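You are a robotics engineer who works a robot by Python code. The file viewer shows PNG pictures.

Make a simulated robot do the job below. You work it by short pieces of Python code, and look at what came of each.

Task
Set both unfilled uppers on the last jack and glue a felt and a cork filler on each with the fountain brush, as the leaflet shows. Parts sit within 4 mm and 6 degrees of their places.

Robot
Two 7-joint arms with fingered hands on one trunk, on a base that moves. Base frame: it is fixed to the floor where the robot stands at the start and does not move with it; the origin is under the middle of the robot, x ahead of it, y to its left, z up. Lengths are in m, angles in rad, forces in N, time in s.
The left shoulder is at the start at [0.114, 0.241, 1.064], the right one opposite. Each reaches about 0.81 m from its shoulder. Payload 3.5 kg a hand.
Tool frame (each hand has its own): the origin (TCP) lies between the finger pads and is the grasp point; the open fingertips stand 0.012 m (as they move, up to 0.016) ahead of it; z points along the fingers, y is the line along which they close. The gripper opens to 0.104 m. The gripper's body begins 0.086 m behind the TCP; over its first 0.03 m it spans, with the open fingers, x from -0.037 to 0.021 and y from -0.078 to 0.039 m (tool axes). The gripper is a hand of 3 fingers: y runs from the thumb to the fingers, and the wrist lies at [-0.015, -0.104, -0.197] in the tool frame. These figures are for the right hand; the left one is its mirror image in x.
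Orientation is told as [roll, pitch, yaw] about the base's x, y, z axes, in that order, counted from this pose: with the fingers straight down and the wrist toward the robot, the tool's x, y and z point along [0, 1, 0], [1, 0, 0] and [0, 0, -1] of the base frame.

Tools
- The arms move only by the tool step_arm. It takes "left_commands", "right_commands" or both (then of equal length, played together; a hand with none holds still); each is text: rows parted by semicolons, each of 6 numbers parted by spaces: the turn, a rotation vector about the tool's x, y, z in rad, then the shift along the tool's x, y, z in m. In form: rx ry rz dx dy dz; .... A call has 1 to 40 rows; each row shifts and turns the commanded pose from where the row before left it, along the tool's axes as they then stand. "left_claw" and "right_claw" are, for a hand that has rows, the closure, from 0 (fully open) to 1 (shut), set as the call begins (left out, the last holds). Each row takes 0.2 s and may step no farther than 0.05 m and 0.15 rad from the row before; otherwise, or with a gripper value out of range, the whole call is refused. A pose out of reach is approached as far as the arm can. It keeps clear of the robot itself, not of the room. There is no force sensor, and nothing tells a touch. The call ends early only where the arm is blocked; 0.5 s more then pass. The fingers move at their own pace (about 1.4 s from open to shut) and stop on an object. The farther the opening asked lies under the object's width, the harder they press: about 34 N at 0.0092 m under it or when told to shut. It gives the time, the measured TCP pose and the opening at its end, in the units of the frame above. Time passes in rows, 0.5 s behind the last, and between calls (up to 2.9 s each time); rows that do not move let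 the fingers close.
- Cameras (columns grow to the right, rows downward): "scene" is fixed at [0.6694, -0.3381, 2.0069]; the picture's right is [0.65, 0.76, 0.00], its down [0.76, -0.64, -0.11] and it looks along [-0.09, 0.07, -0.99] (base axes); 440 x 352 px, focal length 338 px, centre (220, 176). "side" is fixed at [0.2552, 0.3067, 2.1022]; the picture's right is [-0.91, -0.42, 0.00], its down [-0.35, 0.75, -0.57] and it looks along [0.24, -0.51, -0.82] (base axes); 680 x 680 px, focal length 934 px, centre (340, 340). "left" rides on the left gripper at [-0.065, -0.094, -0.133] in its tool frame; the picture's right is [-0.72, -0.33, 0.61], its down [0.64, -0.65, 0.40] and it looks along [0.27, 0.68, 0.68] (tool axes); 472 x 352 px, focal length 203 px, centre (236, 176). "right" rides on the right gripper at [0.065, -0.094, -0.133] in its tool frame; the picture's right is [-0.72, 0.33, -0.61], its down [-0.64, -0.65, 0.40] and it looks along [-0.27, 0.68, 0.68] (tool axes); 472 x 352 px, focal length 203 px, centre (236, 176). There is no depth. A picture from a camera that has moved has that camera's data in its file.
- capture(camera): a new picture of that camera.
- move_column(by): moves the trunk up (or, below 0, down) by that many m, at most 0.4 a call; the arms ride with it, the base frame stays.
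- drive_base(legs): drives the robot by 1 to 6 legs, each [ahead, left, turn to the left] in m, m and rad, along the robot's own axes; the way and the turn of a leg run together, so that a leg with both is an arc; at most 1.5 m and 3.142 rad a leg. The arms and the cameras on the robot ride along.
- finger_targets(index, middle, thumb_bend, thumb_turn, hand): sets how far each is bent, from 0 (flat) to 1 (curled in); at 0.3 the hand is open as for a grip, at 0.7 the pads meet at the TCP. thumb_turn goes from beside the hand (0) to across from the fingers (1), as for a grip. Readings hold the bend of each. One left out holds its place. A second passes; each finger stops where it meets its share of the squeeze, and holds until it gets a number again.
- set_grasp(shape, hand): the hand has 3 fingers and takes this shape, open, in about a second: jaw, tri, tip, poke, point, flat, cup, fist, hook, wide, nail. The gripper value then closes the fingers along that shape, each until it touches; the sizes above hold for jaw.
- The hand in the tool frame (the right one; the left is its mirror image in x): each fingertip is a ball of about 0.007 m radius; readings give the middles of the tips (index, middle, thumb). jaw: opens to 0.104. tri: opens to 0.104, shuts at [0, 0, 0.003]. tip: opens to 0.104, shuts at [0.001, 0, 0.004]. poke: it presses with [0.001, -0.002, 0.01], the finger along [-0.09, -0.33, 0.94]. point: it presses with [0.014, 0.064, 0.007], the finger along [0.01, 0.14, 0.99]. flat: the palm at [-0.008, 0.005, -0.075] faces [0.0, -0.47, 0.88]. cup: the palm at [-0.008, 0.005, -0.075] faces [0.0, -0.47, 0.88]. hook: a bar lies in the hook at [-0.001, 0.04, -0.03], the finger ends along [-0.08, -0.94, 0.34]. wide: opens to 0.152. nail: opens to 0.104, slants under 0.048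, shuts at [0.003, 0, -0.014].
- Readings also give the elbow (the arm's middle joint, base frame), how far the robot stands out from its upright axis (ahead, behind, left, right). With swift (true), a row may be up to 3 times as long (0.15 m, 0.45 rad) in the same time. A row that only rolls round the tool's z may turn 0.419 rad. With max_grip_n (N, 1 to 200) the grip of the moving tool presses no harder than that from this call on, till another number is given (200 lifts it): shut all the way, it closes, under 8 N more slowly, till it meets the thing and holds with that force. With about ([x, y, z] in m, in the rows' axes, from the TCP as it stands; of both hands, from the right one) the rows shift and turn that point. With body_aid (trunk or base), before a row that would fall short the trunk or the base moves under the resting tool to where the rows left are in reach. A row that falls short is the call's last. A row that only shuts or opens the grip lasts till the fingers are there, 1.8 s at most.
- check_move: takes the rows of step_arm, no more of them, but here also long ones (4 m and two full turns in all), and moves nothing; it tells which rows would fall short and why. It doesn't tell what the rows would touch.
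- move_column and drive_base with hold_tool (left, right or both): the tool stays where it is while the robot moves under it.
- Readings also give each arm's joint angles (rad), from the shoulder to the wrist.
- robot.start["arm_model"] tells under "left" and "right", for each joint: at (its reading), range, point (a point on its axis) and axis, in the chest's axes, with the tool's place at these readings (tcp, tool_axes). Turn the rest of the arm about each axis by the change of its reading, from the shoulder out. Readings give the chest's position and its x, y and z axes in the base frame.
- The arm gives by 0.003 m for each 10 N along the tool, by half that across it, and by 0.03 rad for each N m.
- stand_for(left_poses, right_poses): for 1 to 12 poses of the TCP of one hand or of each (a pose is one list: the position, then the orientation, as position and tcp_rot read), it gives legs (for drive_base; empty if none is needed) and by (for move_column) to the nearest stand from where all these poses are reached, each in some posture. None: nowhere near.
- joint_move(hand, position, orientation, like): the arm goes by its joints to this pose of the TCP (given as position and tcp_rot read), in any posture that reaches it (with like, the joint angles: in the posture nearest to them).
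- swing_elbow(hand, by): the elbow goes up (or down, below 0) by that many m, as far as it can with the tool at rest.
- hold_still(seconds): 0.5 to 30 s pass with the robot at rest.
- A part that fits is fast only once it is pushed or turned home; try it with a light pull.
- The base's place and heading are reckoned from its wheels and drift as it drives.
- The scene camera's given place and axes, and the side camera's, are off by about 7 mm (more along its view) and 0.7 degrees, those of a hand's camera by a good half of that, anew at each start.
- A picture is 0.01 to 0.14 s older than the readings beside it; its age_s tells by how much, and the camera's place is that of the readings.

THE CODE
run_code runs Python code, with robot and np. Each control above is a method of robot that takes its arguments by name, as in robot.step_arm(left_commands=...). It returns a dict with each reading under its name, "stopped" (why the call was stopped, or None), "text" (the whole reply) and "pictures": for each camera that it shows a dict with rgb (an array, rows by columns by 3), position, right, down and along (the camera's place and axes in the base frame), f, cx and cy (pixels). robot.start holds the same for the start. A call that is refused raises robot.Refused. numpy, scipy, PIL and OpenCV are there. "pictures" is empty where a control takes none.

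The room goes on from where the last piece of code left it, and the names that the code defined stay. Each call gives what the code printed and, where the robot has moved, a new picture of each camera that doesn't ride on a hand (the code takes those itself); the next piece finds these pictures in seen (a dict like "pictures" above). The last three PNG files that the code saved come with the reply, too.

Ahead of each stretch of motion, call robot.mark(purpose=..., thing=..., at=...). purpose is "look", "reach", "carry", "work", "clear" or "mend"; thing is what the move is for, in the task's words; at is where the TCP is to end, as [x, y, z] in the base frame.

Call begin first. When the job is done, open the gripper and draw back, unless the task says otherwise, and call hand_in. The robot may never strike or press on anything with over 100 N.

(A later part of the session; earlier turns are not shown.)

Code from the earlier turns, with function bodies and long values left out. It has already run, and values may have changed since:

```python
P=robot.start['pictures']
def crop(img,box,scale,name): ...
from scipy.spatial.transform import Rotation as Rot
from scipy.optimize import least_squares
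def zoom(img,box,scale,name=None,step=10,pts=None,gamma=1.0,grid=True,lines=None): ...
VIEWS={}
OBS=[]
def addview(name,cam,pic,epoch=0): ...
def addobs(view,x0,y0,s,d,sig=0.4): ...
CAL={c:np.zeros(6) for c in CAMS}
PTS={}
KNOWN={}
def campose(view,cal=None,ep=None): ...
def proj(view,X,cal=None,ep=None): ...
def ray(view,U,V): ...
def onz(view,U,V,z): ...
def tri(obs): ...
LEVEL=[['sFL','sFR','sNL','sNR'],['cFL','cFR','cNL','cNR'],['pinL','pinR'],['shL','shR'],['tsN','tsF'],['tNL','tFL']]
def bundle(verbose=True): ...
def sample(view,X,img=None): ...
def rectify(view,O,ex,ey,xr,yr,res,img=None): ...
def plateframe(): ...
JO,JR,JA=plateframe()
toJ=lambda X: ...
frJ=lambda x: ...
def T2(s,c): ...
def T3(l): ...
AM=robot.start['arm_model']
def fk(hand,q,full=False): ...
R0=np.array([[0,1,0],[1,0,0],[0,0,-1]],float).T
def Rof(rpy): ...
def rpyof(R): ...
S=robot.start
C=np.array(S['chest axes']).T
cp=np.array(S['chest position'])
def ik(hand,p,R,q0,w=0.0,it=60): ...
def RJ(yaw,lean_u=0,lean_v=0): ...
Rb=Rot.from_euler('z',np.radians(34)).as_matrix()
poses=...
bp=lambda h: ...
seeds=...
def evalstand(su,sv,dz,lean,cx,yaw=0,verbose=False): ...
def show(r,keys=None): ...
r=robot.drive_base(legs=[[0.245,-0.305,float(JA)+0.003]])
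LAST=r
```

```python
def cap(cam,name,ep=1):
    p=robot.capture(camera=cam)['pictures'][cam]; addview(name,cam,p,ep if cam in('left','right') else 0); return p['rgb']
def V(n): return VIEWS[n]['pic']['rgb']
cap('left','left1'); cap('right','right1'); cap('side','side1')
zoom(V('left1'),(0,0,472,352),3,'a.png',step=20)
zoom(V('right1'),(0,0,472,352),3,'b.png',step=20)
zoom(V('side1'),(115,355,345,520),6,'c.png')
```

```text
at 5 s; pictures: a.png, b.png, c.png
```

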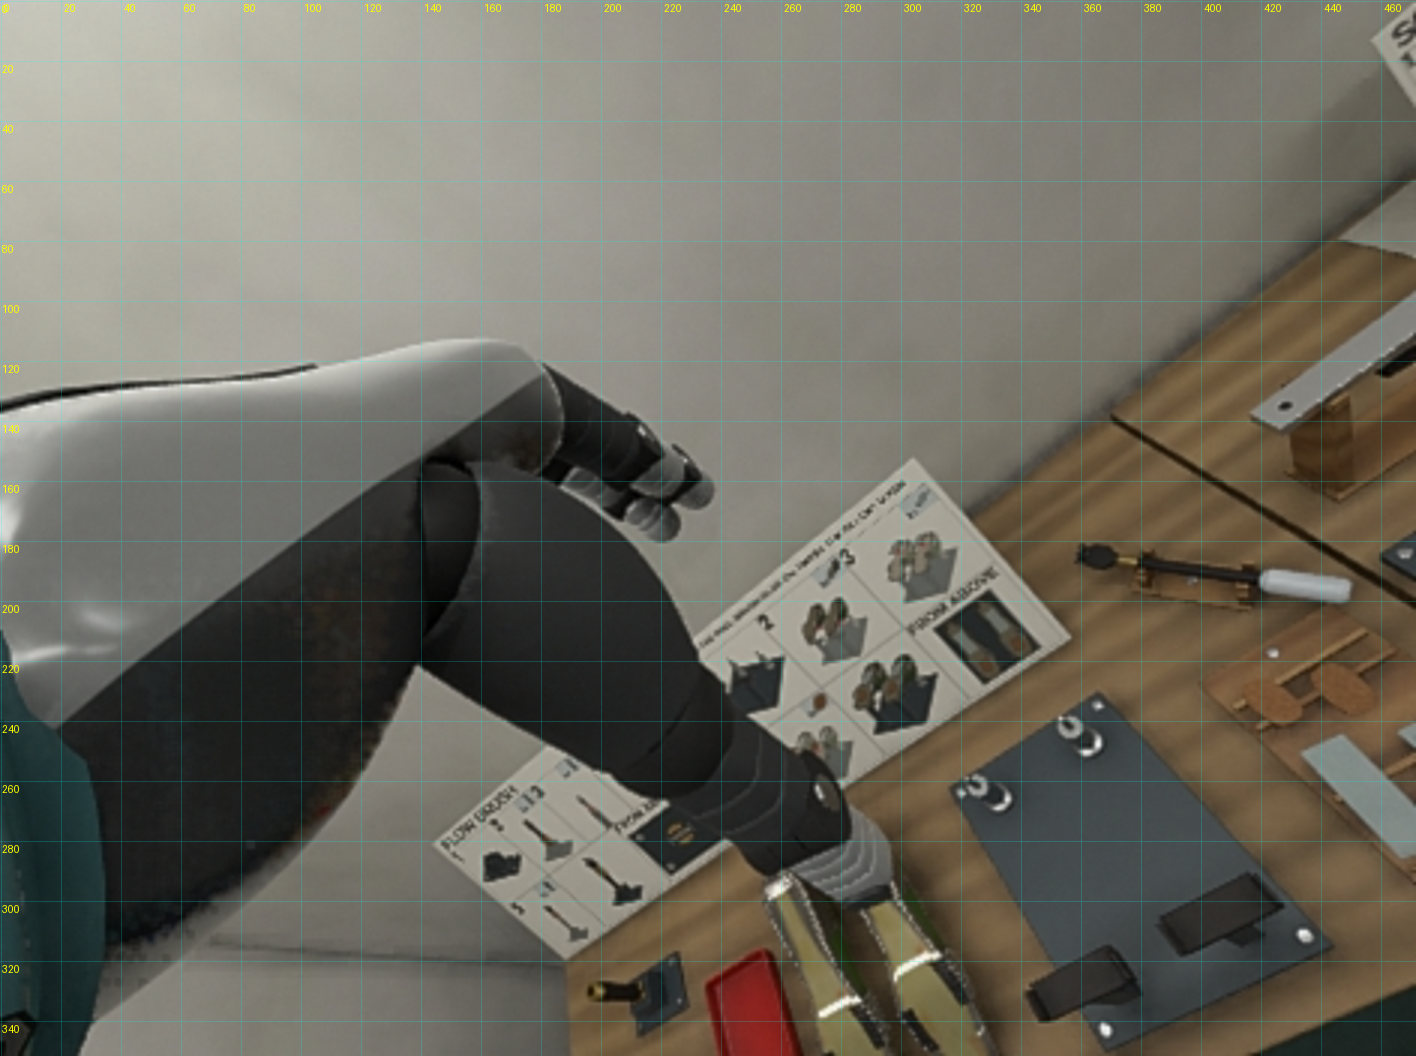

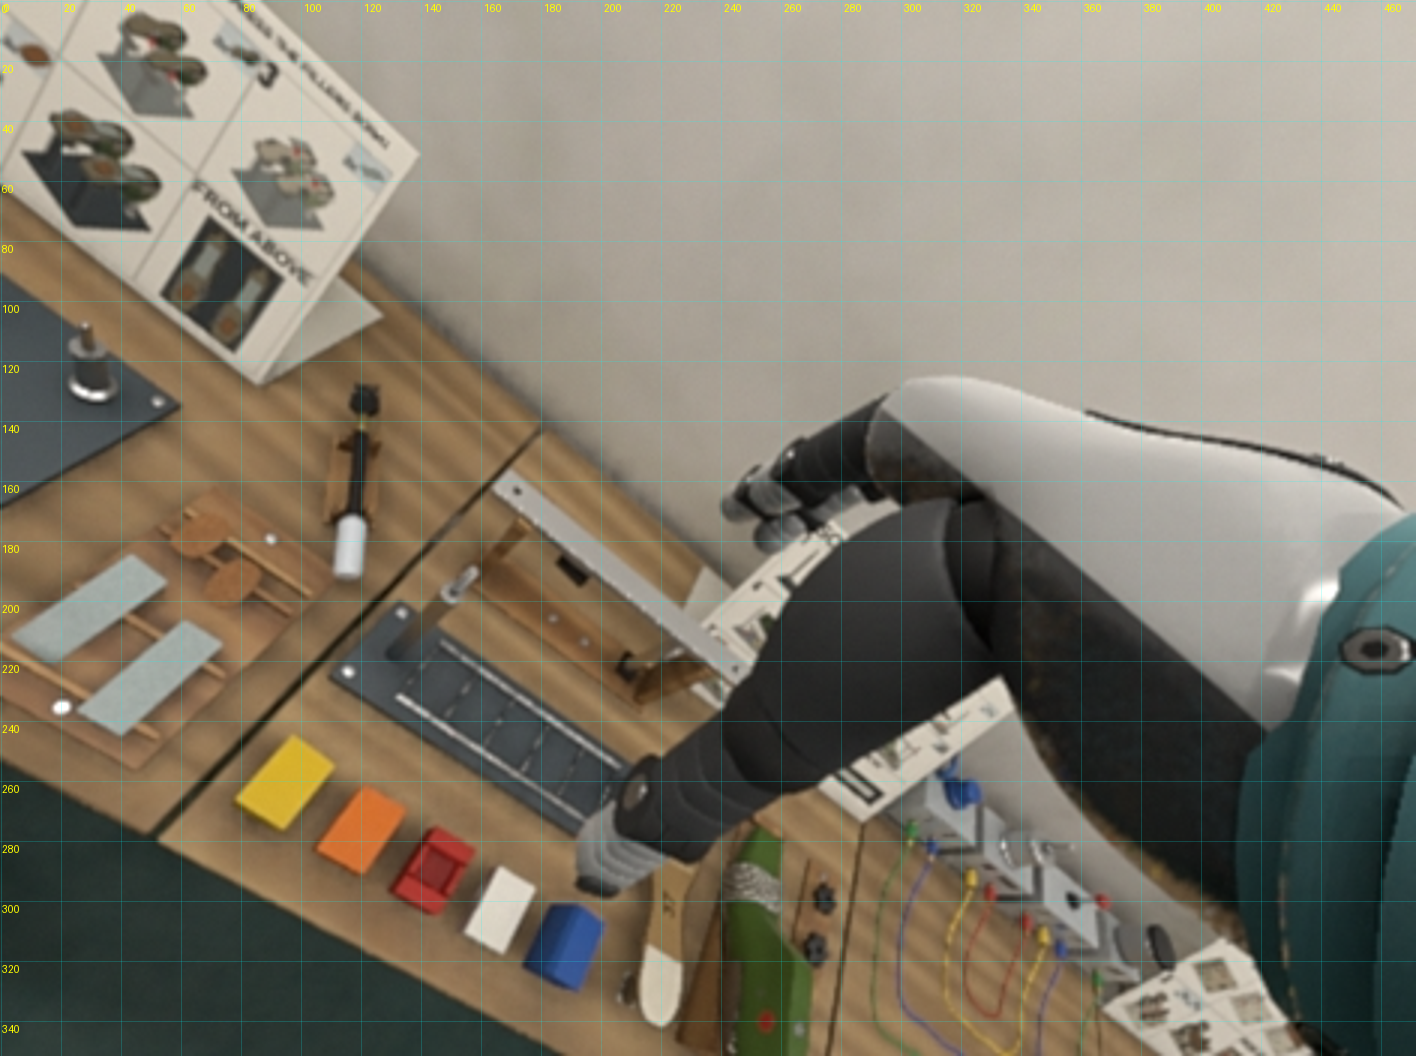

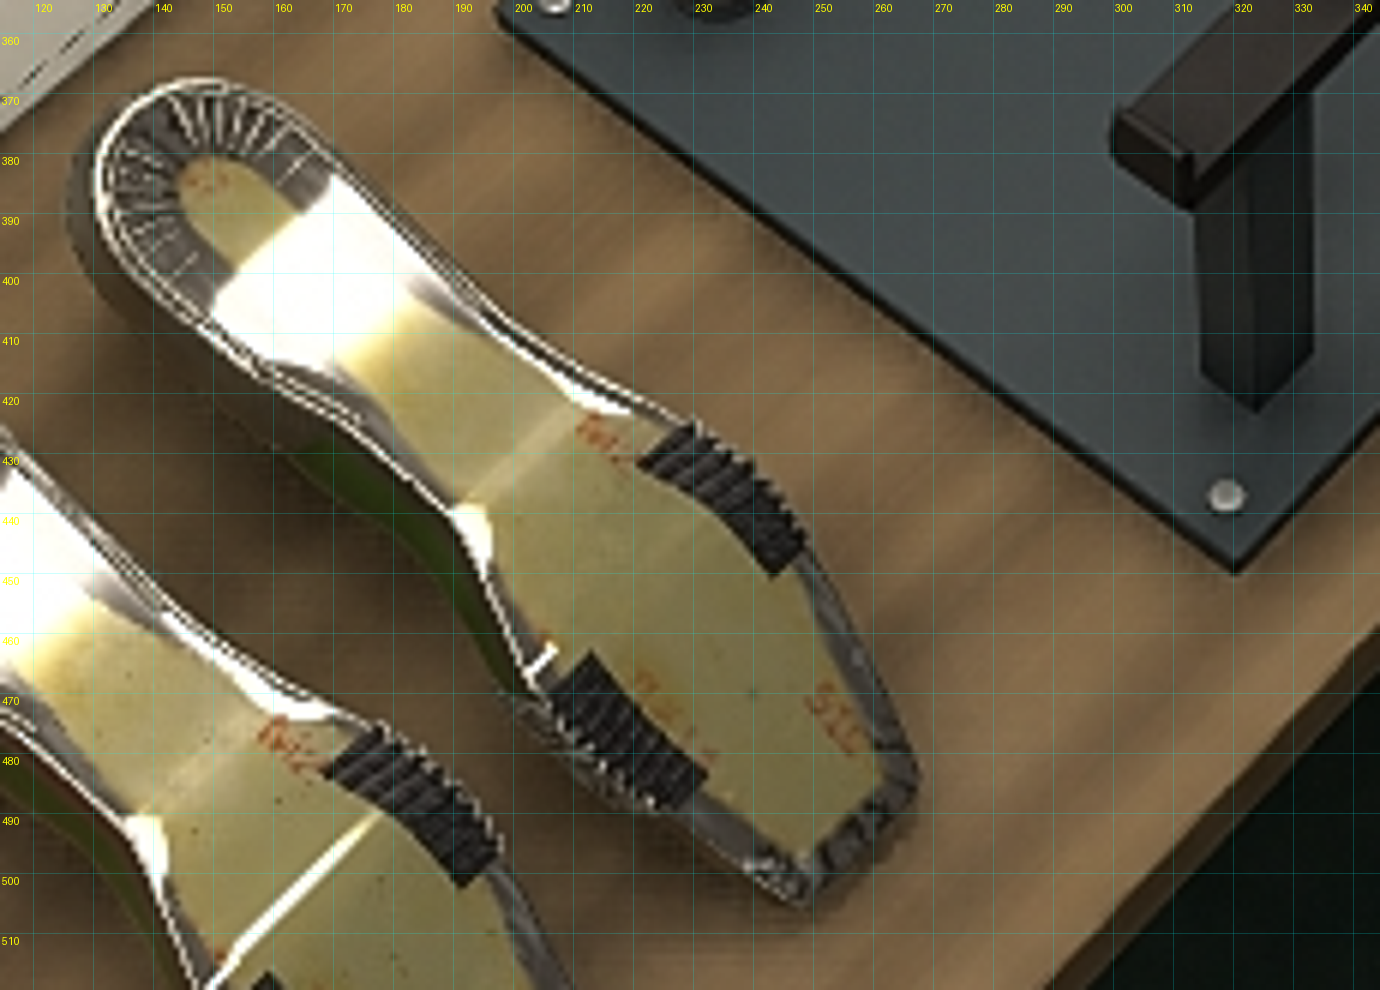

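```python
EP={0:np.zeros(3),1:np.zeros(3)}
PIV=np.array([0.204,-0.3376,0])
def campose(view,cal=None,ep=None):
    v=VIEWS[view] if isinstance(view,str) else view
    cal=CAL if cal is None else cal
    p=v['pic']
    if '_R' not in v:
        R=np.array([p['right'],p['down'],p['along']],float).T
        u,_,vt=np.linalg.svd(R); v['_R']=u@vt
    R=v['_R']; c=cal[v['cam']]
    pos=np.array(p['position'])+R@c[:3]; R=R@Rot.from_rotvec(c[3:]).as_matrix()
    if v['epoch']==0:
        e=cal['E']; Rz=Rot.from_rotvec(e[3:]).as_matrix(); pos=PIV+Rz@(pos-PIV)+e[:3]; R=Rz@R
    return pos,R,p['f'],p['cx'],p['cy']
CAL['E']=np.zeros(6); CAMS=['scene','side','left','right','E']
def bundle(verbose=True,only=None):
    cnt={}
    for o in OBS: cnt.setdefault(o[1],set()).add('side' if VIEWS[o[0]]['cam']=='side' else 'scene' if VIEWS[o[0]]['cam']=='scene' else o[0])
    names=sorted(n for n in cnt if len(cnt[n])>=2 and n not in KNOWN)
    X0=[tri([(o[0],o[2],o[3]) for o in OBS if o[1]==n])[0] for n in names]
    ob=[o for o in OBS if o[1] in names or o[1] in KNOWN]; N=6*len(CAMS)
    def un(x):
        cal={c:x[6*i:6*i+6] for i,c in enumerate(CAMS)}
        pts={n:x[N+3*i:N+3+3*i] for i,n in enumerate(names)}; pts.update(KNOWN)
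        return cal,pts
    vs=sorted({o[0] for o in ob})
    byv={v:[o for o in ob if o[0]==v] for v in vs}
    def res(x):
        cal,pts=un(x); r=[]
        for v in vs:
            oo=byv[v]; uv=proj(v,np.array([pts[o[1]] for o in oo]),cal)
            r.append(((uv-np.array([[o[2],o[3]] for o in oo]))/np.array([[o[4]] for o in oo])).ravel())
        for c in CAMS[:4]:
            k=1 if c in('scene','side') else 0.55
            r.append(cal[c]/(k*np.array([.004,.004,.007,.007,.007,.007])))
        r.append(cal['E']/np.array([.01,.01,.0005,.0005,.0005,.015]))
        for g in LEVEL:
            zs=np.array([pts[n][2] for n in g if n in pts])
            if len(zs)>1: r.append((zs-zs.mean())/0.0003)
        return np.concatenate(r)
    x0=np.concatenate([CAL[c] for c in CAMS]+X0)
    s=least_squares(res,x0,loss='soft_l1',f_scale=2,x_scale=0.001,max_nfev=30)
    cal,pts=un(s.x); CAL.update(cal); PTS.update(pts)
    cov=np.linalg.pinv(s.jac.T@s.jac); sd=np.sqrt(np.diag(cov))
    global JO,JR,JA
    JO,JR,JA=plateframe(); print('J',np.round(JO,4),round(np.degrees(JA),2),'cost',round(s.cost,1))
    for c in CAMS: print(c,np.round(CAL[c],4))
    if verbose:
        for i,n in enumerate(names):
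            if only and not any(n.startswith(k) for k in only): continue
            print(n,np.round(toJ(pts[n]),4),'sd',np.round(sd[N+3*i:N+3+3*i]*1000,1),' '.join('%s:%.1f'%(o[0],np.linalg.norm(proj(o[0],pts[n])-[o[2],o[3]])) for o in ob if o[1]==n))
addobs('left1',0,0,3,dict(sFR=(1098,705),sNR=(1304,935),sNL=(1105,1029),sFL=(961,792),tsF=(1273,652),cFR=(1098,691),cNR=(1334,945),cNL=(1108,1052),cFL=(949,790),fA3=(1301,752),fA4=(1342,735),LBR=(1072,637),LTR=(913,458),bs=(1192,580)),0.5)
addobs('right1',0,0,3,dict(sFR=(158,402),cFR=(181,406),tsF=(270,539),tsN=(61,707),fA3=(133,554),fA4=(167,581),fA1=(52,661),fA2=(11,637),fB3=(186,620),fB4=(222,645),fB1=(122,735),fB2=(78,711),pinR=(86,325),shR=(88,347),LBR=(261,384),LTR=(419,153)),0.5)
addobs('side0',0,80,4,dict(LBL=(298,1325),LBR=(1049,688),LTR=(722,64)),0.5)
addobs('scene0',90,130,4,dict(LBL=(890,464),LBR=(425,680),LTL=(1107,725)),0.5)
addobs('left0',0,0,1,dict(LBL=(288+255/11,100+258/11),LBR=(280+1028/6,30+60/6),LTL=(667/2.5,122/2.5)),0.5)
addobs('right0',0,0,2.5,dict(LTL=(587,67)),0.6)
addobs('side0',250,175,9,dict(bs=(656,333))); addobs('scene0',110,282,14,dict(bs=(629,418)))
addobs('side0',115,355,6,dict(sNL=(1226,494),cNL=(1235,566),u1pRh=(636,463),u1pRt=(773,579),u1pLh=(591,650),u1pLt=(709,775),u1tR=(884,775),u1tL=(797,862),u1h=(190,163)),0.5)
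bundle()
```

```text
J [ 0.6637 -0.4259  0.    ] -14.71 cost 51.9
scene [-0.0026  0.002   0.0158 -0.0006 -0.0105 -0.0058]
side [ 0.0001 -0.0018  0.0064  0.0016 -0.0011 -0.0018]
left [-0.0013  0.0023  0.0094 -0.001  -0.0047  0.007 ]
right [ 0.0023  0.     -0.0035 -0.0003 -0.0013  0.0019]
E [ 0.0005 -0.0083 -0.0004  0.0001  0.0002 -0.0006]
LBL [0.2053 0.2964 0.8538] sd [4.3 3.7 5.3] side0:0.2 scene0:0.3 left0:0.3
LBR [ 0.2002 -0.1238  0.8532] sd [3.6 2.7 5. ] left1:0.2 right1:1.1 side0:0.3 scene0:0.3 left0:0.2
LTL [0.3542 0.2944 1.1157] sd [4.5 3.6 4. ] scene0:0.4 left0:0.6 right0:0.0
LTR [ 0.3476 -0.1233  1.1171] sd [3.9 2.5 3.9] left1:0.3 right1:0.3 side0:0.1
bs [ 0.1757 -0.2582  0.8591] sd [3.6 2.9 5.4] left1:0.2 side0:0.2 scene0:0.1
cFL [0.1299 0.1046 0.8568] sd [3.6 3.  4.5] side0:0.4 scene0:0.3 right0:0.5 left0:0.2 left1:0.9
cFR [ 0.1305 -0.1037  0.8568] sd [3.4 2.6 4.5] scene0:0.1 right0:0.1 left1:0.3 right1:0.6
cNL [-0.1297  0.1041  0.8568] sd [3.  3.1 4.5] right0:0.1 left0:0.3 left1:0.6 side0:0.4
cNR [-0.1287 -0.1044  0.8568] sd [2.9 2.7 4.5] side0:0.3 right0:0.4 left1:0.3
fA1 [-0.1019 -0.223   0.8585] sd [2.9 2.5 4.7] side0:0.4 scene0:0.3 right0:0.4 right1:0.7
fA2 [-0.0998 -0.1904  0.857 ] sd [2.9 2.5 4.7] side0:0.2 scene0:0.1 right0:0.2 right1:0.2
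fA3 [-0.0106 -0.1967  0.8745] sd [3.  2.4 4.6] side0:0.0 scene0:0.1 right0:0.2 left1:0.3 right1:0.2
fA4 [-0.0144 -0.2311  0.8762] sd [3.  2.4 4.7] side0:0.3 scene0:0.5 right0:0.5 left1:0.6 right1:0.2
fB1 [-0.1199 -0.298   0.8665] sd [2.9 2.5 4.8] side0:0.1 scene0:0.2 right1:0.0
fB2 [-0.1203 -0.2638  0.8658] sd [2.9 2.5 4.7] side0:0.0 scene0:0.0 right1:0.0
fB3 [-0.0291 -0.2628  0.8662] sd [3.  2.5 4.8] side0:0.2 scene0:0.3 right1:0.1
fB4 [-0.0295 -0.2974  0.8678] sd [3.  2.5 4.9] side0:0.1 scene0:0.3 right1:0.5
pinL [0.0895 0.0587 0.9552] sd [3.3 2.8 4.1] side0:0.1 scene0:0.4 left0:0.2
pinR [ 0.09   -0.0576  0.9551] sd [3.1 2.6 4.1] side0:0.1 scene0:0.4 left0:0.0 right1:0.5
sFL [0.1169 0.0936 0.8625] sd [3.5 3.  4.4] side0:0.0 scene0:0.1 right0:0.2 left0:0.1 left1:0.3
sFR [ 0.1166 -0.0937  0.8625] sd [3.3 2.6 4.4] scene0:0.3 right0:0.3 left0:0.3 left1:0.4 right1:0.3
sNL [-0.117   0.0931  0.8624] sd [3.  3.  4.4] right0:0.4 left0:0.1 left1:0.1 side0:0.2
sNR [-0.1165 -0.0931  0.8625] sd [2.9 2.7 4.4] side0:0.2 right0:0.3 left1:0.4
shL [0.0895 0.0591 0.925 ] sd [3.4 2.8 4.2] side0:0.0 right0:0.2 left0:0.1
shR [ 0.0903 -0.0572  0.9249] sd [3.2 2.6 4.2] side0:0.4 right0:0.2 left0:0.6 right1:0.3
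tFL [ 0.0848 -0.1829  0.8538] sd [3.3 2.8 4.9] side0:0.2 scene0:0.3
tNL [-0.1339 -0.1832  0.8538] sd [2.9 2.7 4.9] side0:0.2 scene0:0.4 right0:0.0
tab [-0.1655  0.3791  0.8483] sd [3.5 4.2 4.8] scene0:0.4 right0:0.1 left0:0.5 side0:1.6
tsF [ 0.0733 -0.2521  0.859 ] sd [3.2 2.5 4.7] side0:0.3 scene0:0.1 right0:0.2 left1:0.2 right1:0.5
tsN [-0.1225 -0.2527  0.859 ] sd [2.9 2.4 4.7] side0:0.1 scene0:0.1 right1:0.1
u1h [0.1015 0.22   0.9505] sd [3.6 3.4 4.4] right0:0.3 scene0:0.6 side0:0.1
u1pLh [-0.0488  0.2416  0.9146] sd [3.4 3.6 4.9] left0:0.6 scene0:0.2 side0:0.2
u1pLt [-0.082   0.2402  0.8905] sd [3.3 3.6 4.5] right0:0.4 left0:0.1 scene0:1.0 side0:0.2
u1pRh [-0.0243  0.2     0.9195] sd [3.3 3.4 4.4] right0:0.3 left0:0.4 scene0:0.4 side0:0.2
u1pRt [-0.0619  0.1951  0.8999] sd [3.3 3.4 4.5] right0:0.4 left0:0.3 scene0:0.3 side0:0.3
u1tL [-0.1041  0.2357  0.8649] sd [3.3 3.6 4.6] right0:0.3 left0:0.2 scene0:0.3 side0:0.1
u1tR [-0.1044  0.2051  0.8637] sd [3.3 3.5 4.7] right0:0.4 left0:0.9 scene0:0.6 side0:0.3
u2h [0.1011 0.3254 0.95  ] sd [3.8 3.7 4.4] side0:0.2 right0:0.4 scene0:0.7
u2pLh [-0.0492  0.347   0.9137] sd [3.5 3.9 4.3] side0:0.3 right0:0.2 left0:0.8 scene0:0.8
u2pLt [-0.0817  0.3452  0.8902] sd [3.5 3.9 4.4] side0:0.6 right0:0.2 left0:0.5 scene0:0.8
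u2pRh [-0.0257  0.3057  0.9206] sd [3.5 3.7 4.3] side0:0.2 right0:0.2 left0:0.1 scene0:0.4
u2pRt [-0.0622  0.3006  0.9002] sd [3.4 3.7 4.4] side0:0.2 right0:0.5 left0:0.4 scene0:0.2
u2tL [-0.1042  0.3398  0.8669] sd [3.5 3.9 4.6] side0:0.5 right0:0.5 left0:0.5 scene0:0.3
u2tR [-0.1057  0.3109  0.865 ] sd [3.4 3.8 4.6] side0:0.2 right0:0.1 left0:0.2 scene0:0.2
at 5 s; pictures: none, as the robot has not moved
```

```python
def tips(r,h):
    return np.array(r[h+'_position'])+np.array(r[h+'_fingertips'])@Rof(r[h+'_tcp_rot']).T
def circ(view,X,rad):
    pos,R,f,cx,cy=campose(view); d=X-pos; n=np.linalg.norm(d); d/=n
    a=np.cross(d,[0,0,1.]); a/=np.linalg.norm(a); b=np.cross(d,a); t=np.linspace(0,2*np.pi,40)[:,None]
    return proj(view,X+rad*(np.cos(t)*a+np.sin(t)*b))-0.5
r=LAST
print(r['left_fingertips'],r['right_fingertips'])
zoom(V('left1'),(170,120,320,320),6,'a.png',gamma=0.6,lines=[circ('left1',X,0.007) for X in tips(r,'left')])
zoom(V('right1'),(152,120,302,320),6,'b.png',gamma=0.6,lines=[circ('right1',X,0.007) for X in tips(r,'right')])
```

```text
[[-0.0047, 0.0581, 0.003], [0.0104, 0.0588, 0.004], [0.0008, -0.0587, 0.0014]] [[0.0059, 0.0585, 0.0031], [-0.0109, 0.0589, 0.0039], [-0.0002, -0.0592, 0.0023]]
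at 5 s; pictures: a.png, b.png
```

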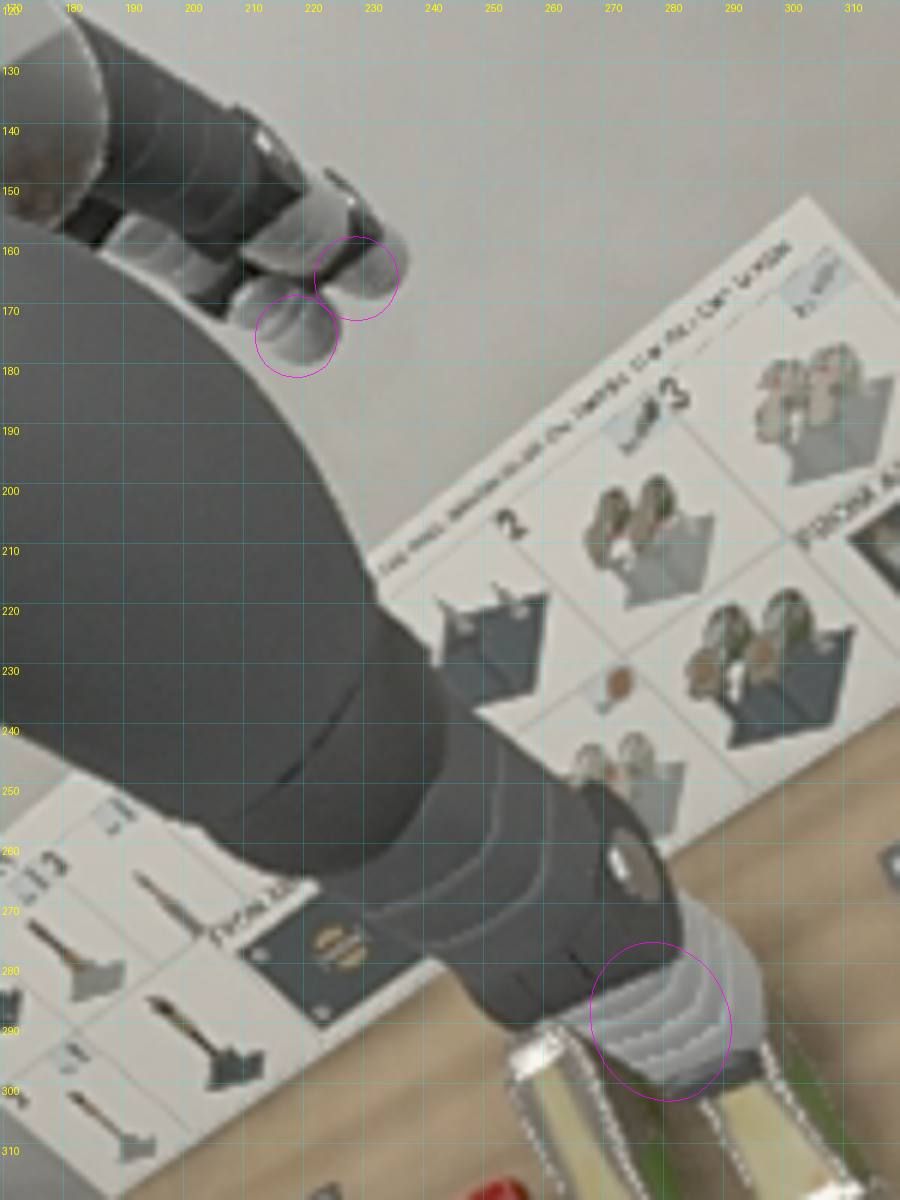

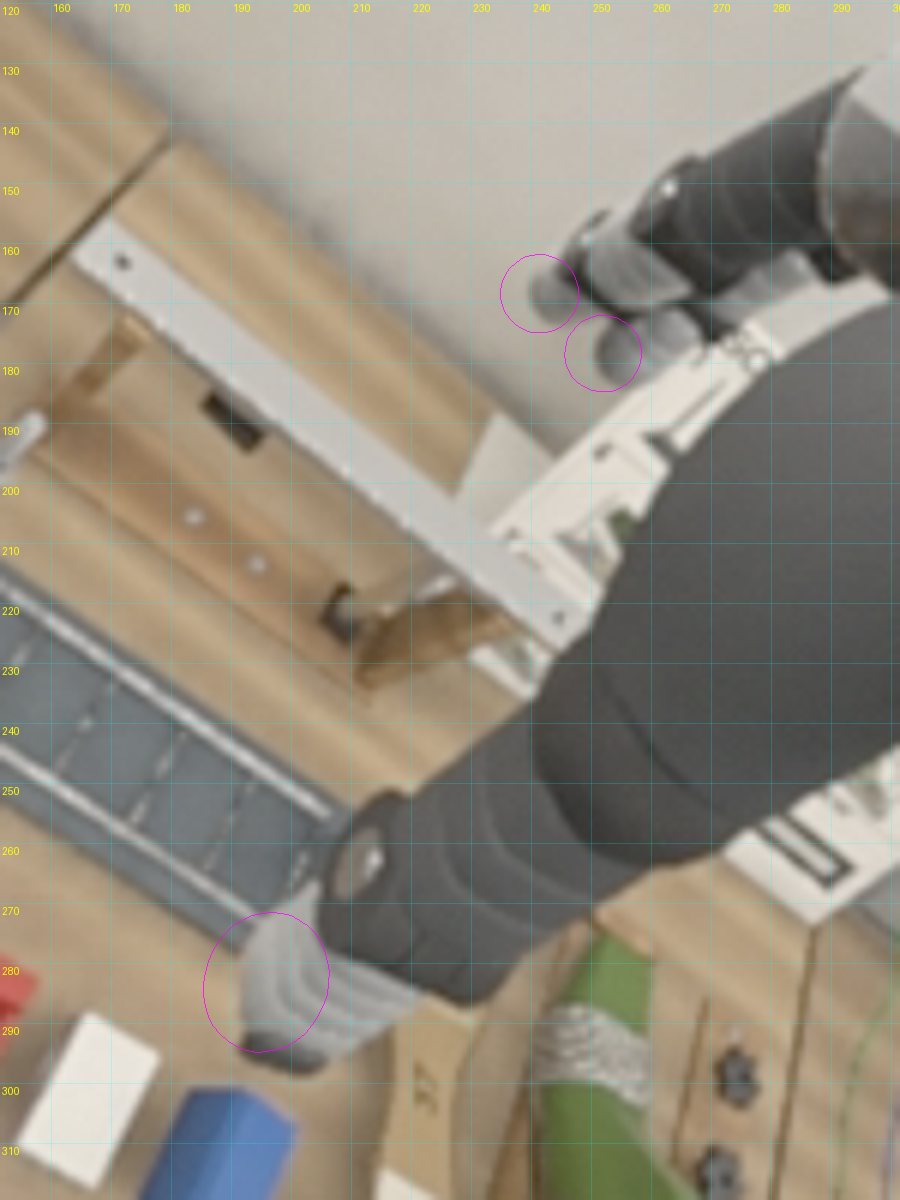

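```python
tl=tips(LAST,'left'); tr=tips(LAST,'right')
KNOWN.update(kLi=tl[0],kLm=tl[1],kRi=tr[0],kRm=tr[1])
addobs('left1',170,120,6,dict(kLi=(372,262),kLm=(304,329)),0.8)
addobs('right1',152,120,6,dict(kRi=(567,288),kRm=(633,351)),0.8)
TOOL1={h:(np.array(LAST[h+'_position']),Rof(LAST[h+'_tcp_rot'])) for h in('left','right')}
for h in TOOL1:
    p=VIEWS[h+'1']['pic']; t,R=TOOL1[h]
    print(h,(p['position']-t)@R,np.round(np.array([p['right'],p['down'],p['along']])@R,4))
MIR=[((276.0,264.7),(211.5,264.3),0.115),((209.5,137.5),(267.5,145.8),0.17),((548/3,372/3),(884/3,405/3),0.13),((170+715/6,120+1075/6),(152+283/6,120+1055/6),0.125)]
def mirres(cal):
    pos,R,f,cx,cy=campose('left1',cal); out=[]
    for (a,b,d) in MIR:
        X=pos+R@np.array([(a[0]-cx)/f*d,(a[1]-cy)/f*d,d])
        x=(X-TOOL1['left'][0])@TOOL1['left'][1]*[-1,1,1]
        out.append(proj('right1',TOOL1['right'][0]+TOOL1['right'][1]@x,cal)-b)
    return np.concatenate(out)
print(mirres(CAL))
import inspect
EXTRA=[lambda cal,pts:mirres(cal)/1.2]
def bundle(verbose=True,only=None):
    cnt={}
    for o in OBS: cnt.setdefault(o[1],set()).add('side' if VIEWS[o[0]]['cam']=='side' else 'scene' if VIEWS[o[0]]['cam']=='scene' else o[0])
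    names=sorted(n for n in cnt if len(cnt[n])>=2 and n not in KNOWN)
    X0=[tri([(o[0],o[2],o[3]) for o in OBS if o[1]==n])[0] for n in names]
    ob=[o for o in OBS if o[1] in names or o[1] in KNOWN]; N=6*len(CAMS)
    vs=sorted({o[0] for o in ob})
    hv=[v for v in vs if VIEWS[v]['cam'] in('left','right')]; M=N+3*len(names)
    def un(x):
        cal={c:x[6*i:6*i+6] for i,c in enumerate(CAMS)}
        pts={n:x[N+3*i:N+3+3*i] for i,n in enumerate(names)}; pts.update(KNOWN)
        return cal,pts
    byv={v:[o for o in ob if o[0]==v] for v in vs}
    def res(x):
        cal,pts=un(x); r=[]
        for v in vs:
            oo=byv[v]; X=np.array([pts[o[1]] for o in oo])
            if v in hv:   # noise of that picture's pose reading
                n=x[M+6*hv.index(v):][:6]; c=VIEWS[v]['pic']['position']
                m=np.array([o[1] not in KNOWN for o in oo])[:,None]
                X=X+m*(n[:3]+np.cross(n[3:],X-c))
            uv=proj(v,X,cal)
            r.append(((uv-np.array([[o[2],o[3]] for o in oo]))/np.array([[o[4]] for o in oo])).ravel())
        for c in CAMS[:4]:
            k=1 if c in('scene','side') else 0.55
            r.append(cal[c]/(k*np.array([.006,.006,.010,.007,.007,.007])))
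        r.append(cal['E']/np.array([.01,.01,.0005,.0005,.0005,.015]))
        r.append((x[M:].reshape(-1,6)/np.array([.0005]*3+[.0015]*3)).ravel())
        for g in LEVEL:
            zs=np.array([pts[n][2] for n in g if n in pts])
            if len(zs)>1: r.append((zs-zs.mean())/0.0003)
        for e in EXTRA: r.append(e(cal,pts))
        return np.concatenate(r)
    x0=np.concatenate([CAL[c] for c in CAMS]+X0+[np.zeros(6*len(hv))])
    s=least_squares(res,x0,loss='soft_l1',f_scale=2,x_scale=0.001,max_nfev=20)
    cal,pts=un(s.x); CAL.update(cal); PTS.update(pts)
    cov=np.linalg.pinv(s.jac.T@s.jac); sd=np.sqrt(np.diag(cov))
    global JO,JR,JA
    JO,JR,JA=plateframe(); print('J',np.round(JO,4),round(np.degrees(JA),2),'cost',round(s.cost,1))
    for i,c in enumerate(CAMS): print(c,np.round(CAL[c]*1000,1),'sd',np.round(sd[6*i:6*i+6]*1000,1))
    print({v:np.round(s.x[M+6*i:M+6*i+6]*1000,1).tolist() for i,v in enumerate(hv)})
    if verbose:
        for i,n in enumerate(names):
            if only and not any(n.startswith(k) for k in only): continue
            print(n,np.round(toJ(pts[n]),4),'sd',np.round(sd[N+3*i:N+3+3*i]*1000,1),' '.join('%s:%.1f'%(o[0],np.linalg.norm(proj(o[0],pts[n])-[o[2],o[3]])) for o in ob if o[1]==n))
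bundle(only=['s','pin','u1','tab']); print(mirres(CAL))
print('pole top',T3([('side0',446,91),('right1',474/3,570/3)]))
print('pole foot',T3([('side0',435,196),('right1',397/3,652/3)]))
print('frame',T3([('side0',369,101),('right1',517/3,491/3),('left1',1285/3,405/3)]))
```

```text
left [-0.06340909 -0.09451415 -0.13286408] [[-0.7193 -0.3269  0.6129]
 [ 0.6409 -0.6527  0.4041]
 [ 0.268   0.6835  0.679 ]]
right [ 0.06486185 -0.09507338 -0.13349514] [[-0.7197  0.3242 -0.614 ]
 [-0.6396 -0.6538  0.4044]
 [-0.2703  0.6837  0.6779]]
[ -9.80050805  -4.18287064  -6.85263908  -2.22939684 -10.52035369
  -2.10271293  -9.24560553  -4.32997191]
J [ 0.6644 -0.4215  0.    ] -14.67 cost 50.0
scene [-2.1  1.6 16.6  0.3 -8.5 -5.5] sd [4.2 4.3 3.1 3.8 3.9 2.8]
side [-0.4  0.2  2.7 -0.2 -1.7 -1.8] sd [4.  3.8 4.1 2.7 2.8 2.5]
left [-3.   4.4  9.4 -2.7 -5.5  8.1] sd [0.7 0.7 3.  2.6 2.6 2.3]
right [-2.5  0.6 -2.3  0.9 -1.6  2. ] sd [0.8 0.7 3.  2.7 2.6 2.2]
E [ 0.8 -6.9 -0.2  0.1  0.1 -0.1] sd [1.8 2.9 0.5 0.5 0.5 2.7]
{'left0': [-0.0, -0.1, 0.2, -1.4, -0.6, -0.3], 'left1': [-0.0, 0.0, -0.0, 0.2, 0.3, 0.4], 'right0': [0.0, 0.1, -0.1, 0.3, 0.2, 0.7], 'right1': [0.0, -0.1, -0.1, -0.5, 0.2, -0.6]}
pinL [0.0899 0.0589 0.9511] sd [3.9 2.1 4.6] side0:0.1 scene0:0.4 left0:0.8
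pinR [ 0.0902 -0.0578  0.951 ] sd [3.7 1.8 4.5] side0:0.2 scene0:0.4 left0:0.9 right1:0.8
sFL [0.1175 0.094  0.8577] sd [4.2 2.2 5. ] side0:0.0 scene0:0.1 right0:0.3 left0:0.5 left1:0.3
sFR [ 0.1169 -0.0939  0.8577] sd [3.9 1.9 5.1] scene0:0.3 right0:0.4 left0:1.1 left1:0.3 right1:0.4
sNL [-0.1175  0.0934  0.8576] sd [3.3 2.4 5. ] right0:0.4 left0:0.5 left1:0.1 side0:0.2
sNR [-0.117  -0.0935  0.8577] sd [3.  1.9 5.1] side0:0.2 right0:0.4 left1:0.3
shL [0.0899 0.0593 0.9206] sd [4.  2.1 4.7] side0:0.0 right0:0.4 left0:0.7
shR [ 0.0904 -0.0573  0.9206] sd [3.8 1.9 4.7] side0:0.3 right0:0.3 left0:1.1 right1:0.6
tab [-0.1658  0.381   0.8427] sd [3.8 3.8 5.3] scene0:0.4 right0:0.1 left0:0.6 side0:1.6
u1h [0.1023 0.2207 0.9459] sd [4.3 2.8 4.8] right0:0.5 scene0:0.7 side0:0.1
u1pLh [-0.0488  0.2426  0.9102] sd [3.8 3.1 5.4] left0:0.3 scene0:0.2 side0:0.2
u1pLt [-0.0821  0.241   0.8855] sd [3.7 3.  5. ] right0:0.6 left0:0.4 scene0:0.9 side0:0.2
u1pRh [-0.0241  0.2007  0.9148] sd [3.8 2.8 4.8] right0:0.2 left0:0.5 scene0:0.4 side0:0.2
u1pRt [-0.0619  0.1958  0.895 ] sd [3.7 2.8 5. ] right0:0.4 left0:0.7 scene0:0.2 side0:0.3
u1tL [-0.1042  0.2365  0.8598] sd [3.6 3.1 5.1] right0:0.3 left0:0.5 scene0:0.4 side0:0.1
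u1tR [-0.1046  0.2058  0.8586] sd [3.6 3.  5.2] right0:0.2 left0:0.7 scene0:0.7 side0:0.3
[ 0.28502854 -0.33720258  0.59095025 -0.32821047 -0.84008095  0.05399291
  0.02884126 -0.32064008]
pole top (array([ 0.0453, -0.4134,  1.0995]), array([ 0.2 ,  0.19,  0.21, -0.32]))
pole foot (array([ 0.0468, -0.4173,  0.8561]), array([-0.76, -0.52, -0.59,  1.32]))
frame (array([ 0.19  , -0.3986,  1.0097]), array([-0.72, -0.58, -0.31,  0.39,  0.69,  0.62]))
at 5 s; pictures: none, as the robot has not moved
```

```python
# nominal mounts from the start readings
MT={}
a=[]
for h,sg in(('left',-1),('right',1)):
    p=P[h]; t=np.array(S[h+'_position']); R=Rof(S[h+'_tcp_rot'])
    print((p['position']-t)@R, np.round(np.array([p['right'],p['down'],p['along']])@R,4))
al=np.array([-0.2692,0.6835,0.6785]); al/=np.linalg.norm(al); rt=np.array([-0.7193,0.3262,-0.6135]); rt-=al*(rt@al); rt/=np.linalg.norm(rt)
MT['right']=(np.array([0.065,-0.0945,-0.133]),np.array([rt,np.cross(al,rt),al]).T)
al2=al*[-1,1,1]; rt2=rt*[1,-1,-1]
MT['left']=(np.array([-0.065,-0.0945,-0.133]),np.array([rt2,np.cross(al2,rt2),al2]).T)
def toolof(view):
    v=VIEWS[view]; campose(view); t,Rm=MT[v['cam']]; R=v['_R']@Rm.T
    return np.array(v['pic']['position'])-R@t,R
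TOOL1={h:toolof(h+'1') for h in('left','right')}
ft=np.array([[0.0055,0.0584,0.003],[-0.0107,0.0588,0.004]])
for h,k,sg in(('left','kL',[-1,1,1]),('right','kR',[1,1,1])):
    X=TOOL1[h][0]+(ft*sg)@TOOL1[h][1].T; KNOWN[k+'i']=X[0]; KNOWN[k+'m']=X[1]
bundle(only=['sF','pin','u1h'])
def pose(r,h): return np.array(r[h+'_position']),Rof(r[h+'_tcp_rot'])
CMD={h:TOOL1[h] for h in TOOL1}
def rows_from(start,ps):
    p,R=start; out=[]
    for p2,R2 in ps:
        out.append(np.concatenate([Rot.from_matrix(R.T@R2).as_rotvec(),R.T@(p2-p)])); p,R=p2,R2
    return out
fmt=lambda rows:'; '.join(' '.join('%.5f'%x for x in r) for r in rows)
def interp(a,b,ds=0.04,da=0.12,n=None):
    rv=Rot.from_matrix(a[1].T@b[1]).as_rotvec()
    n=n or max(1,int(np.ceil(max(np.linalg.norm(b[0]-a[0])/ds,np.linalg.norm(rv)/da))))
    return [(a[0]+(b[0]-a[0])*k/n,a[1]@Rot.from_rotvec(rv*k/n).as_matrix()) for k in range(1,n+1)]
def PJ(p,R): return frJ(p),JR@R
Rg=RJ(-90,27); G1=np.array([0.028,0.2205,0.903])
pre=PJ(G1-0.13*Rg[:,2],Rg)
print(toJ(pre[0]))
ps=interp(CMD['left'],pre); print(len(ps))
c=robot.check_move(left_commands=fmt(rows_from(CMD['left'],ps))); print(c['text'])
```

```text
[-0.06464234 -0.09512921 -0.13243542] [[-0.7181 -0.3272  0.6142]
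 [ 0.6422 -0.6518  0.4035]
 [ 0.2683  0.6841  0.6781]]
[ 0.06539467 -0.09463465 -0.1329    ] [[-0.7195  0.3258 -0.6134]
 [-0.64   -0.6539  0.4034]
 [-0.2696  0.6828  0.6789]]
J [ 0.6633 -0.4209  0.    ] -14.72 cost 49.4
scene [-2.3  1.  15.5  0.9 -8.9 -5. ] sd [4.2 4.3 3.  3.8 3.9 2.8]
side [-0.2  0.3  1.2 -0.1 -1.  -1.5] sd [4.  3.8 4.1 2.7 2.8 2.5]
left [-3.9  5.3  8.4 -2.1 -4.5  8.3] sd [0.7 0.7 3.  2.6 2.6 2.3]
right [-2.2  0.8 -4.1  0.3 -1.6  2.3] sd [0.8 0.7 3.1 2.7 2.6 2.2]
E [ 1.1 -6.3 -0.2  0.1  0.1 -0.3] sd [1.8 2.9 0.5 0.5 0.5 2.7]
{'left0': [-0.0, -0.1, 0.2, -1.3, -0.6, -0.3], 'left1': [-0.0, 0.0, -0.1, 0.3, 0.4, 0.4], 'right0': [0.0, 0.1, -0.0, 0.2, 0.1, 0.6], 'right1': [0.0, -0.1, -0.1, -0.5, 0.2, -0.6]}
pinL [0.0899 0.0589 0.952 ] sd [3.9 2.1 4.6] side0:0.1 scene0:0.4 left0:0.7
pinR [ 0.0902 -0.0578  0.952 ] sd [3.7 1.8 4.6] side0:0.2 scene0:0.4 left0:0.8 right1:0.8
sFL [0.1175 0.094  0.8586] sd [4.2 2.2 5.1] side0:0.0 scene0:0.1 right0:0.3 left0:0.5 left1:0.3
sFR [ 0.1169 -0.0939  0.8586] sd [3.9 1.9 5.1] scene0:0.3 right0:0.4 left0:1.0 left1:0.3 right1:0.4
u1h [0.1023 0.2208 0.9468] sd [4.3 2.8 4.8] right0:0.4 scene0:0.7 side0:0.1
[-0.03101876  0.2205      1.01883085]
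15
every row is in reach
left fingertips at the last pose, as now bent (base frame): [[0.671, -0.255, 1.014], [0.686, -0.259, 1.021], [0.705, -0.143, 1.018]]
at 5 s; pictures: scene, side
```

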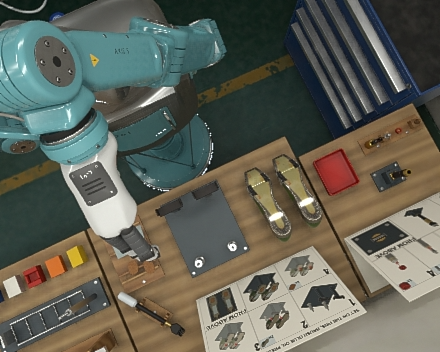

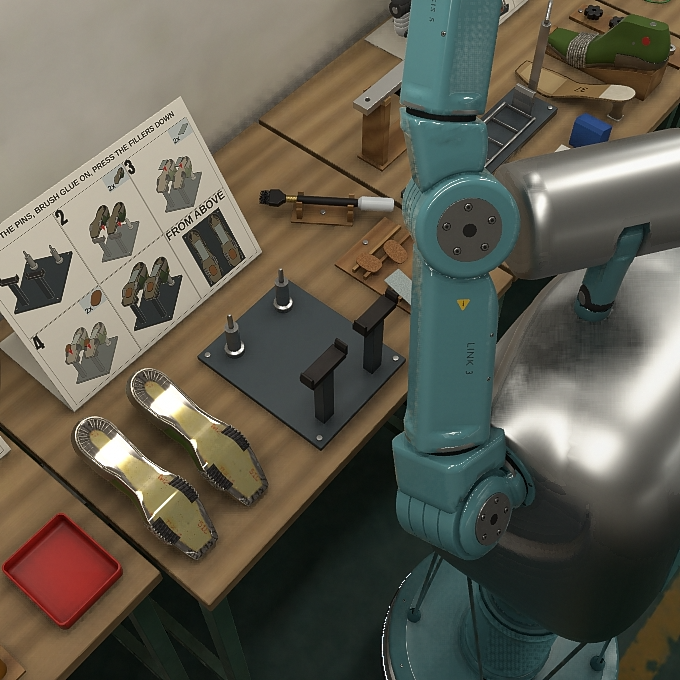

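```python
from scipy.spatial.transform import Slerp
def path(way,ds=0.04,da=0.12,blend=0.0,ease=True):
    "poses along way (list of (p,R)), corners rounded by blend (m), eased ends"
    pts=[way[0]]
    for a,b in zip(way[:-1],way[1:]): pts+=interp(a,b,0.001,0.004)
    Pp=np.array([p for p,R in pts]); Q=Rot.from_matrix(np.array([R for p,R in pts])).as_quat()
    for i in range(1,len(Q)):
        if Q[i]@Q[i-1]<0: Q[i]*=-1
    k=int(blend/0.001)
    if k>0 and len(way)>2:
        k=min(k,len(Pp)-1)
        def sm(A):
            B=np.vstack([2*A[0]-A[k:0:-1],A,2*A[-1]-A[-2:-k-2:-1]]); w=np.hanning(2*k+3)[1:-1]; w/=w.sum()
            return np.stack([np.convolve(B[:,j],w,'valid') for j in range(A.shape[1])],1)
        Pp=sm(Pp); Q=sm(Q)
    Rs=Rot.from_quat(Q)
    c=np.concatenate([[0],np.cumsum(np.maximum(np.linalg.norm(np.diff(Pp,axis=0),axis=1)/ds,(Rs[:-1].inv()*Rs[1:]).magnitude()/da)+1e-9)])
    L=c[-1]
    if ease and L>2:
        n=int(np.ceil(L+1)); w=np.ones(n); w[0]=w[-1]=0.5
    else:
        n=max(1,int(np.ceil(L-1e-3))); w=np.ones(n)
    s=np.minimum(np.cumsum(w)/w.sum()*L,L); sl=Slerp(c,Rs)
    return [(np.array([np.interp(x,c,Pp[:,j]) for j in range(3)]),sl(x).as_matrix()) for x in s]
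def cur(h): return pose(LAST,h)
def show(r,hands=('left','right')):
    print('stopped',r['stopped'],'t',r['time'])
    for h in hands:
        p,R=pose(r,h)
        print(h,'J',np.round(toJ(p),4),'rpyJ',np.round(np.degrees(rpyof(JR.T@R)),1),'open',r[h+'_opening'],'q',r[h+'_joint angles'],'elbow',np.round(toJ(r[h+'_elbow']),3))
    print(r['robot x, y, heading'],r['chest position'])
def play(h,ps,start=None,claw=None,hold=0,check=True,**kw):
    global LAST
    rows=rows_from(start or cur(h),ps)+[np.zeros(6)]*hold
    if check:
        c=robot.check_move(**{h+'_commands':fmt(rows)})
        if not c['text'].startswith('every row'): print(c['text']); raise RuntimeError('not in reach')
    a={h+'_commands':fmt(rows)}; a.update(kw)
    if claw is not None: a[h+'_claw']=claw
    LAST=robot.step_arm(**a); show(LAST,(h,))
    if ps:
        p,R=cur(h); print('err J mm',np.round((p-ps[-1][0])@JR*1000,1),'deg',np.round(np.degrees(Rot.from_matrix(R@ps[-1][1].T).as_rotvec()@JR),2))
    return LAST
robot.mark(purpose='reach',thing='the first unfilled upper',at=list(frJ(G1)))
pre=PJ(G1-0.12*Rg[:,2],Rg); pre0=PJ(G1-0.22*Rg[:,2]+[0,-0.02,0],Rg)
r=play('left',path([TOOL1['left'],pre0,pre],0.045,0.13,0.08),start=TOOL1['left'],claw=0.2)
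cap('left','left2'); zoom(V('left2'),(0,0,472,352),3,'a.png',step=20)
```

```text
stopped None t 8.9
left J [-0.0264  0.2187  1.0106] rpyJ [ 27.   -0.1 -90. ] open 0.0845 q [1.295, 1.382, -1.229, 2.164, 1.74, -0.827, -1.066] elbow [-0.323  0.497  1.192]
[0.2041, -0.3379, -0.251] [0.245, -0.3483, 1.2187]
err J mm [ 0.1 -1.8  0.7] deg [-0.11 -0.04 -0.02]
at 9 s; pictures: scene, side, a.png
```

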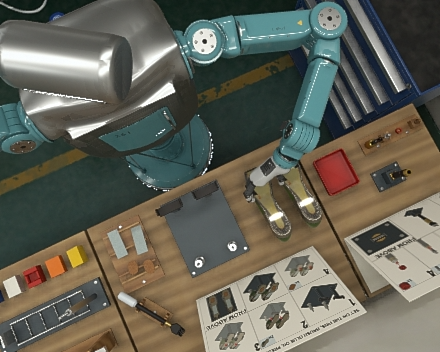

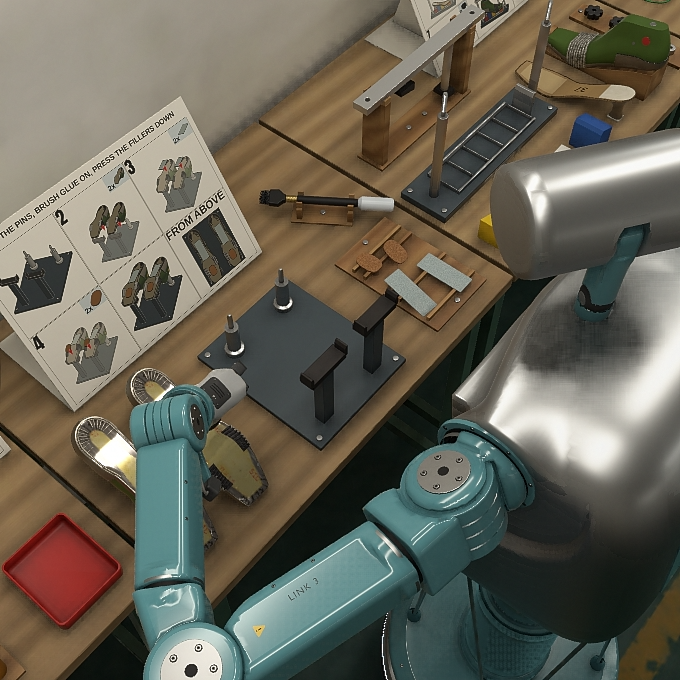

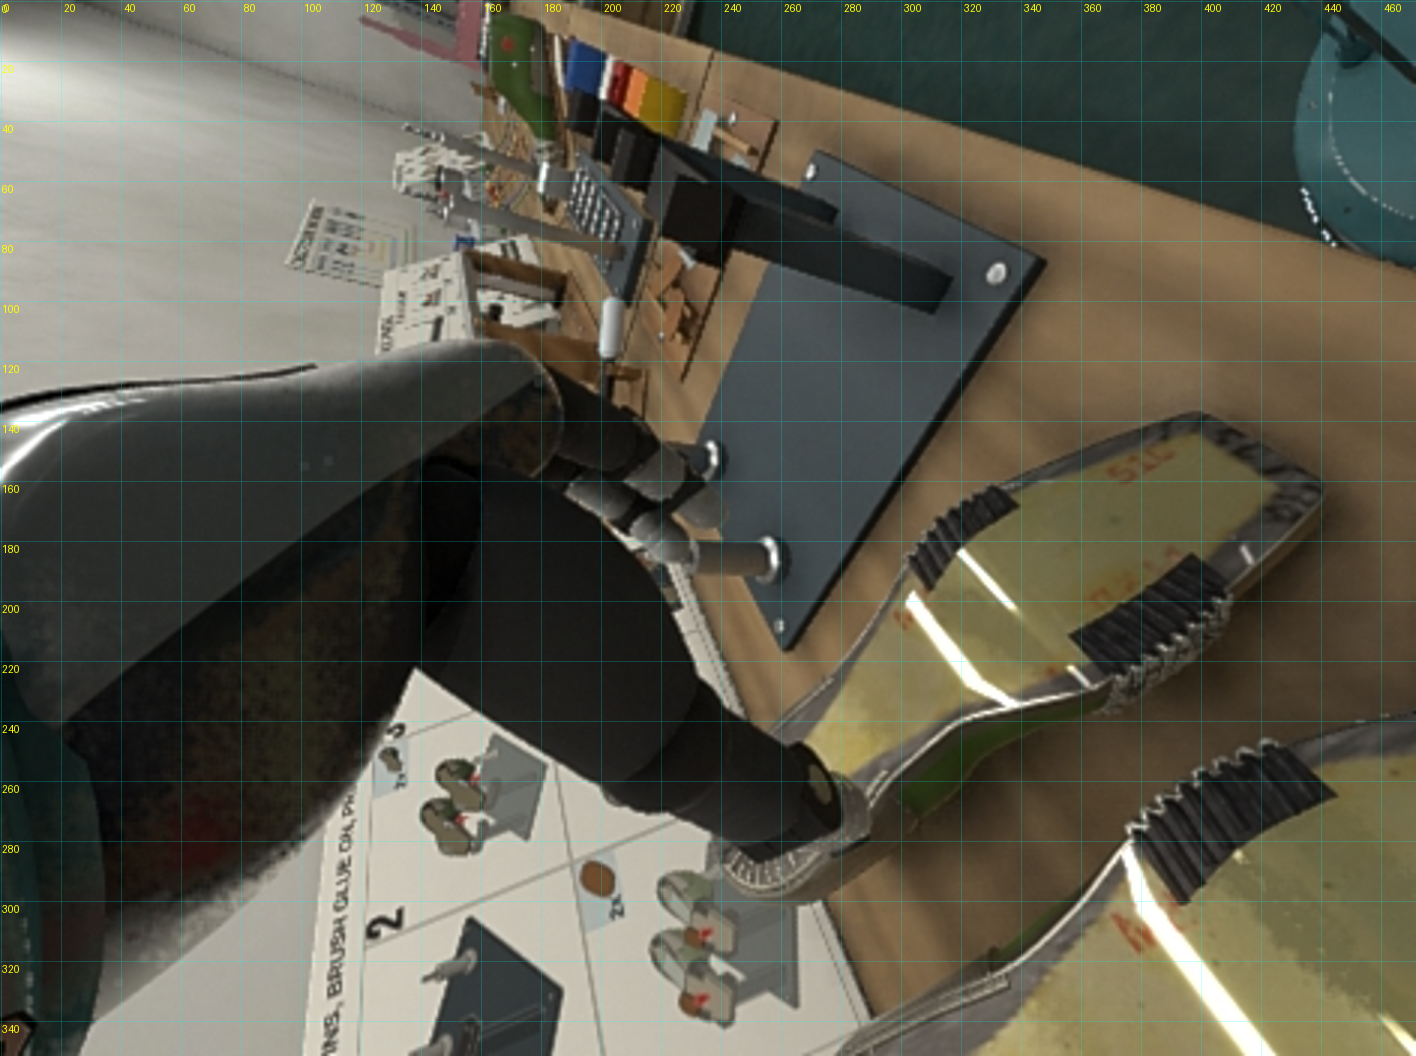

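```python
zoom(V('left2'),(230,125,460,310),6,'a.png',gamma=0.7,pts=[proj('left2',PTS[k])-0.5 for k in PTS if k[:2] in('u1','u2','sF','cF')])
zoom(V('left2'),(200,25,360,225),6,'b.png',gamma=0.7,pts=[proj('left2',PTS[k])-0.5 for k in PTS if k[:2] in('sN','cN','sF','cF','ts','sh','pi')])
```

```text
at 9 s; pictures: a.png, b.png
```

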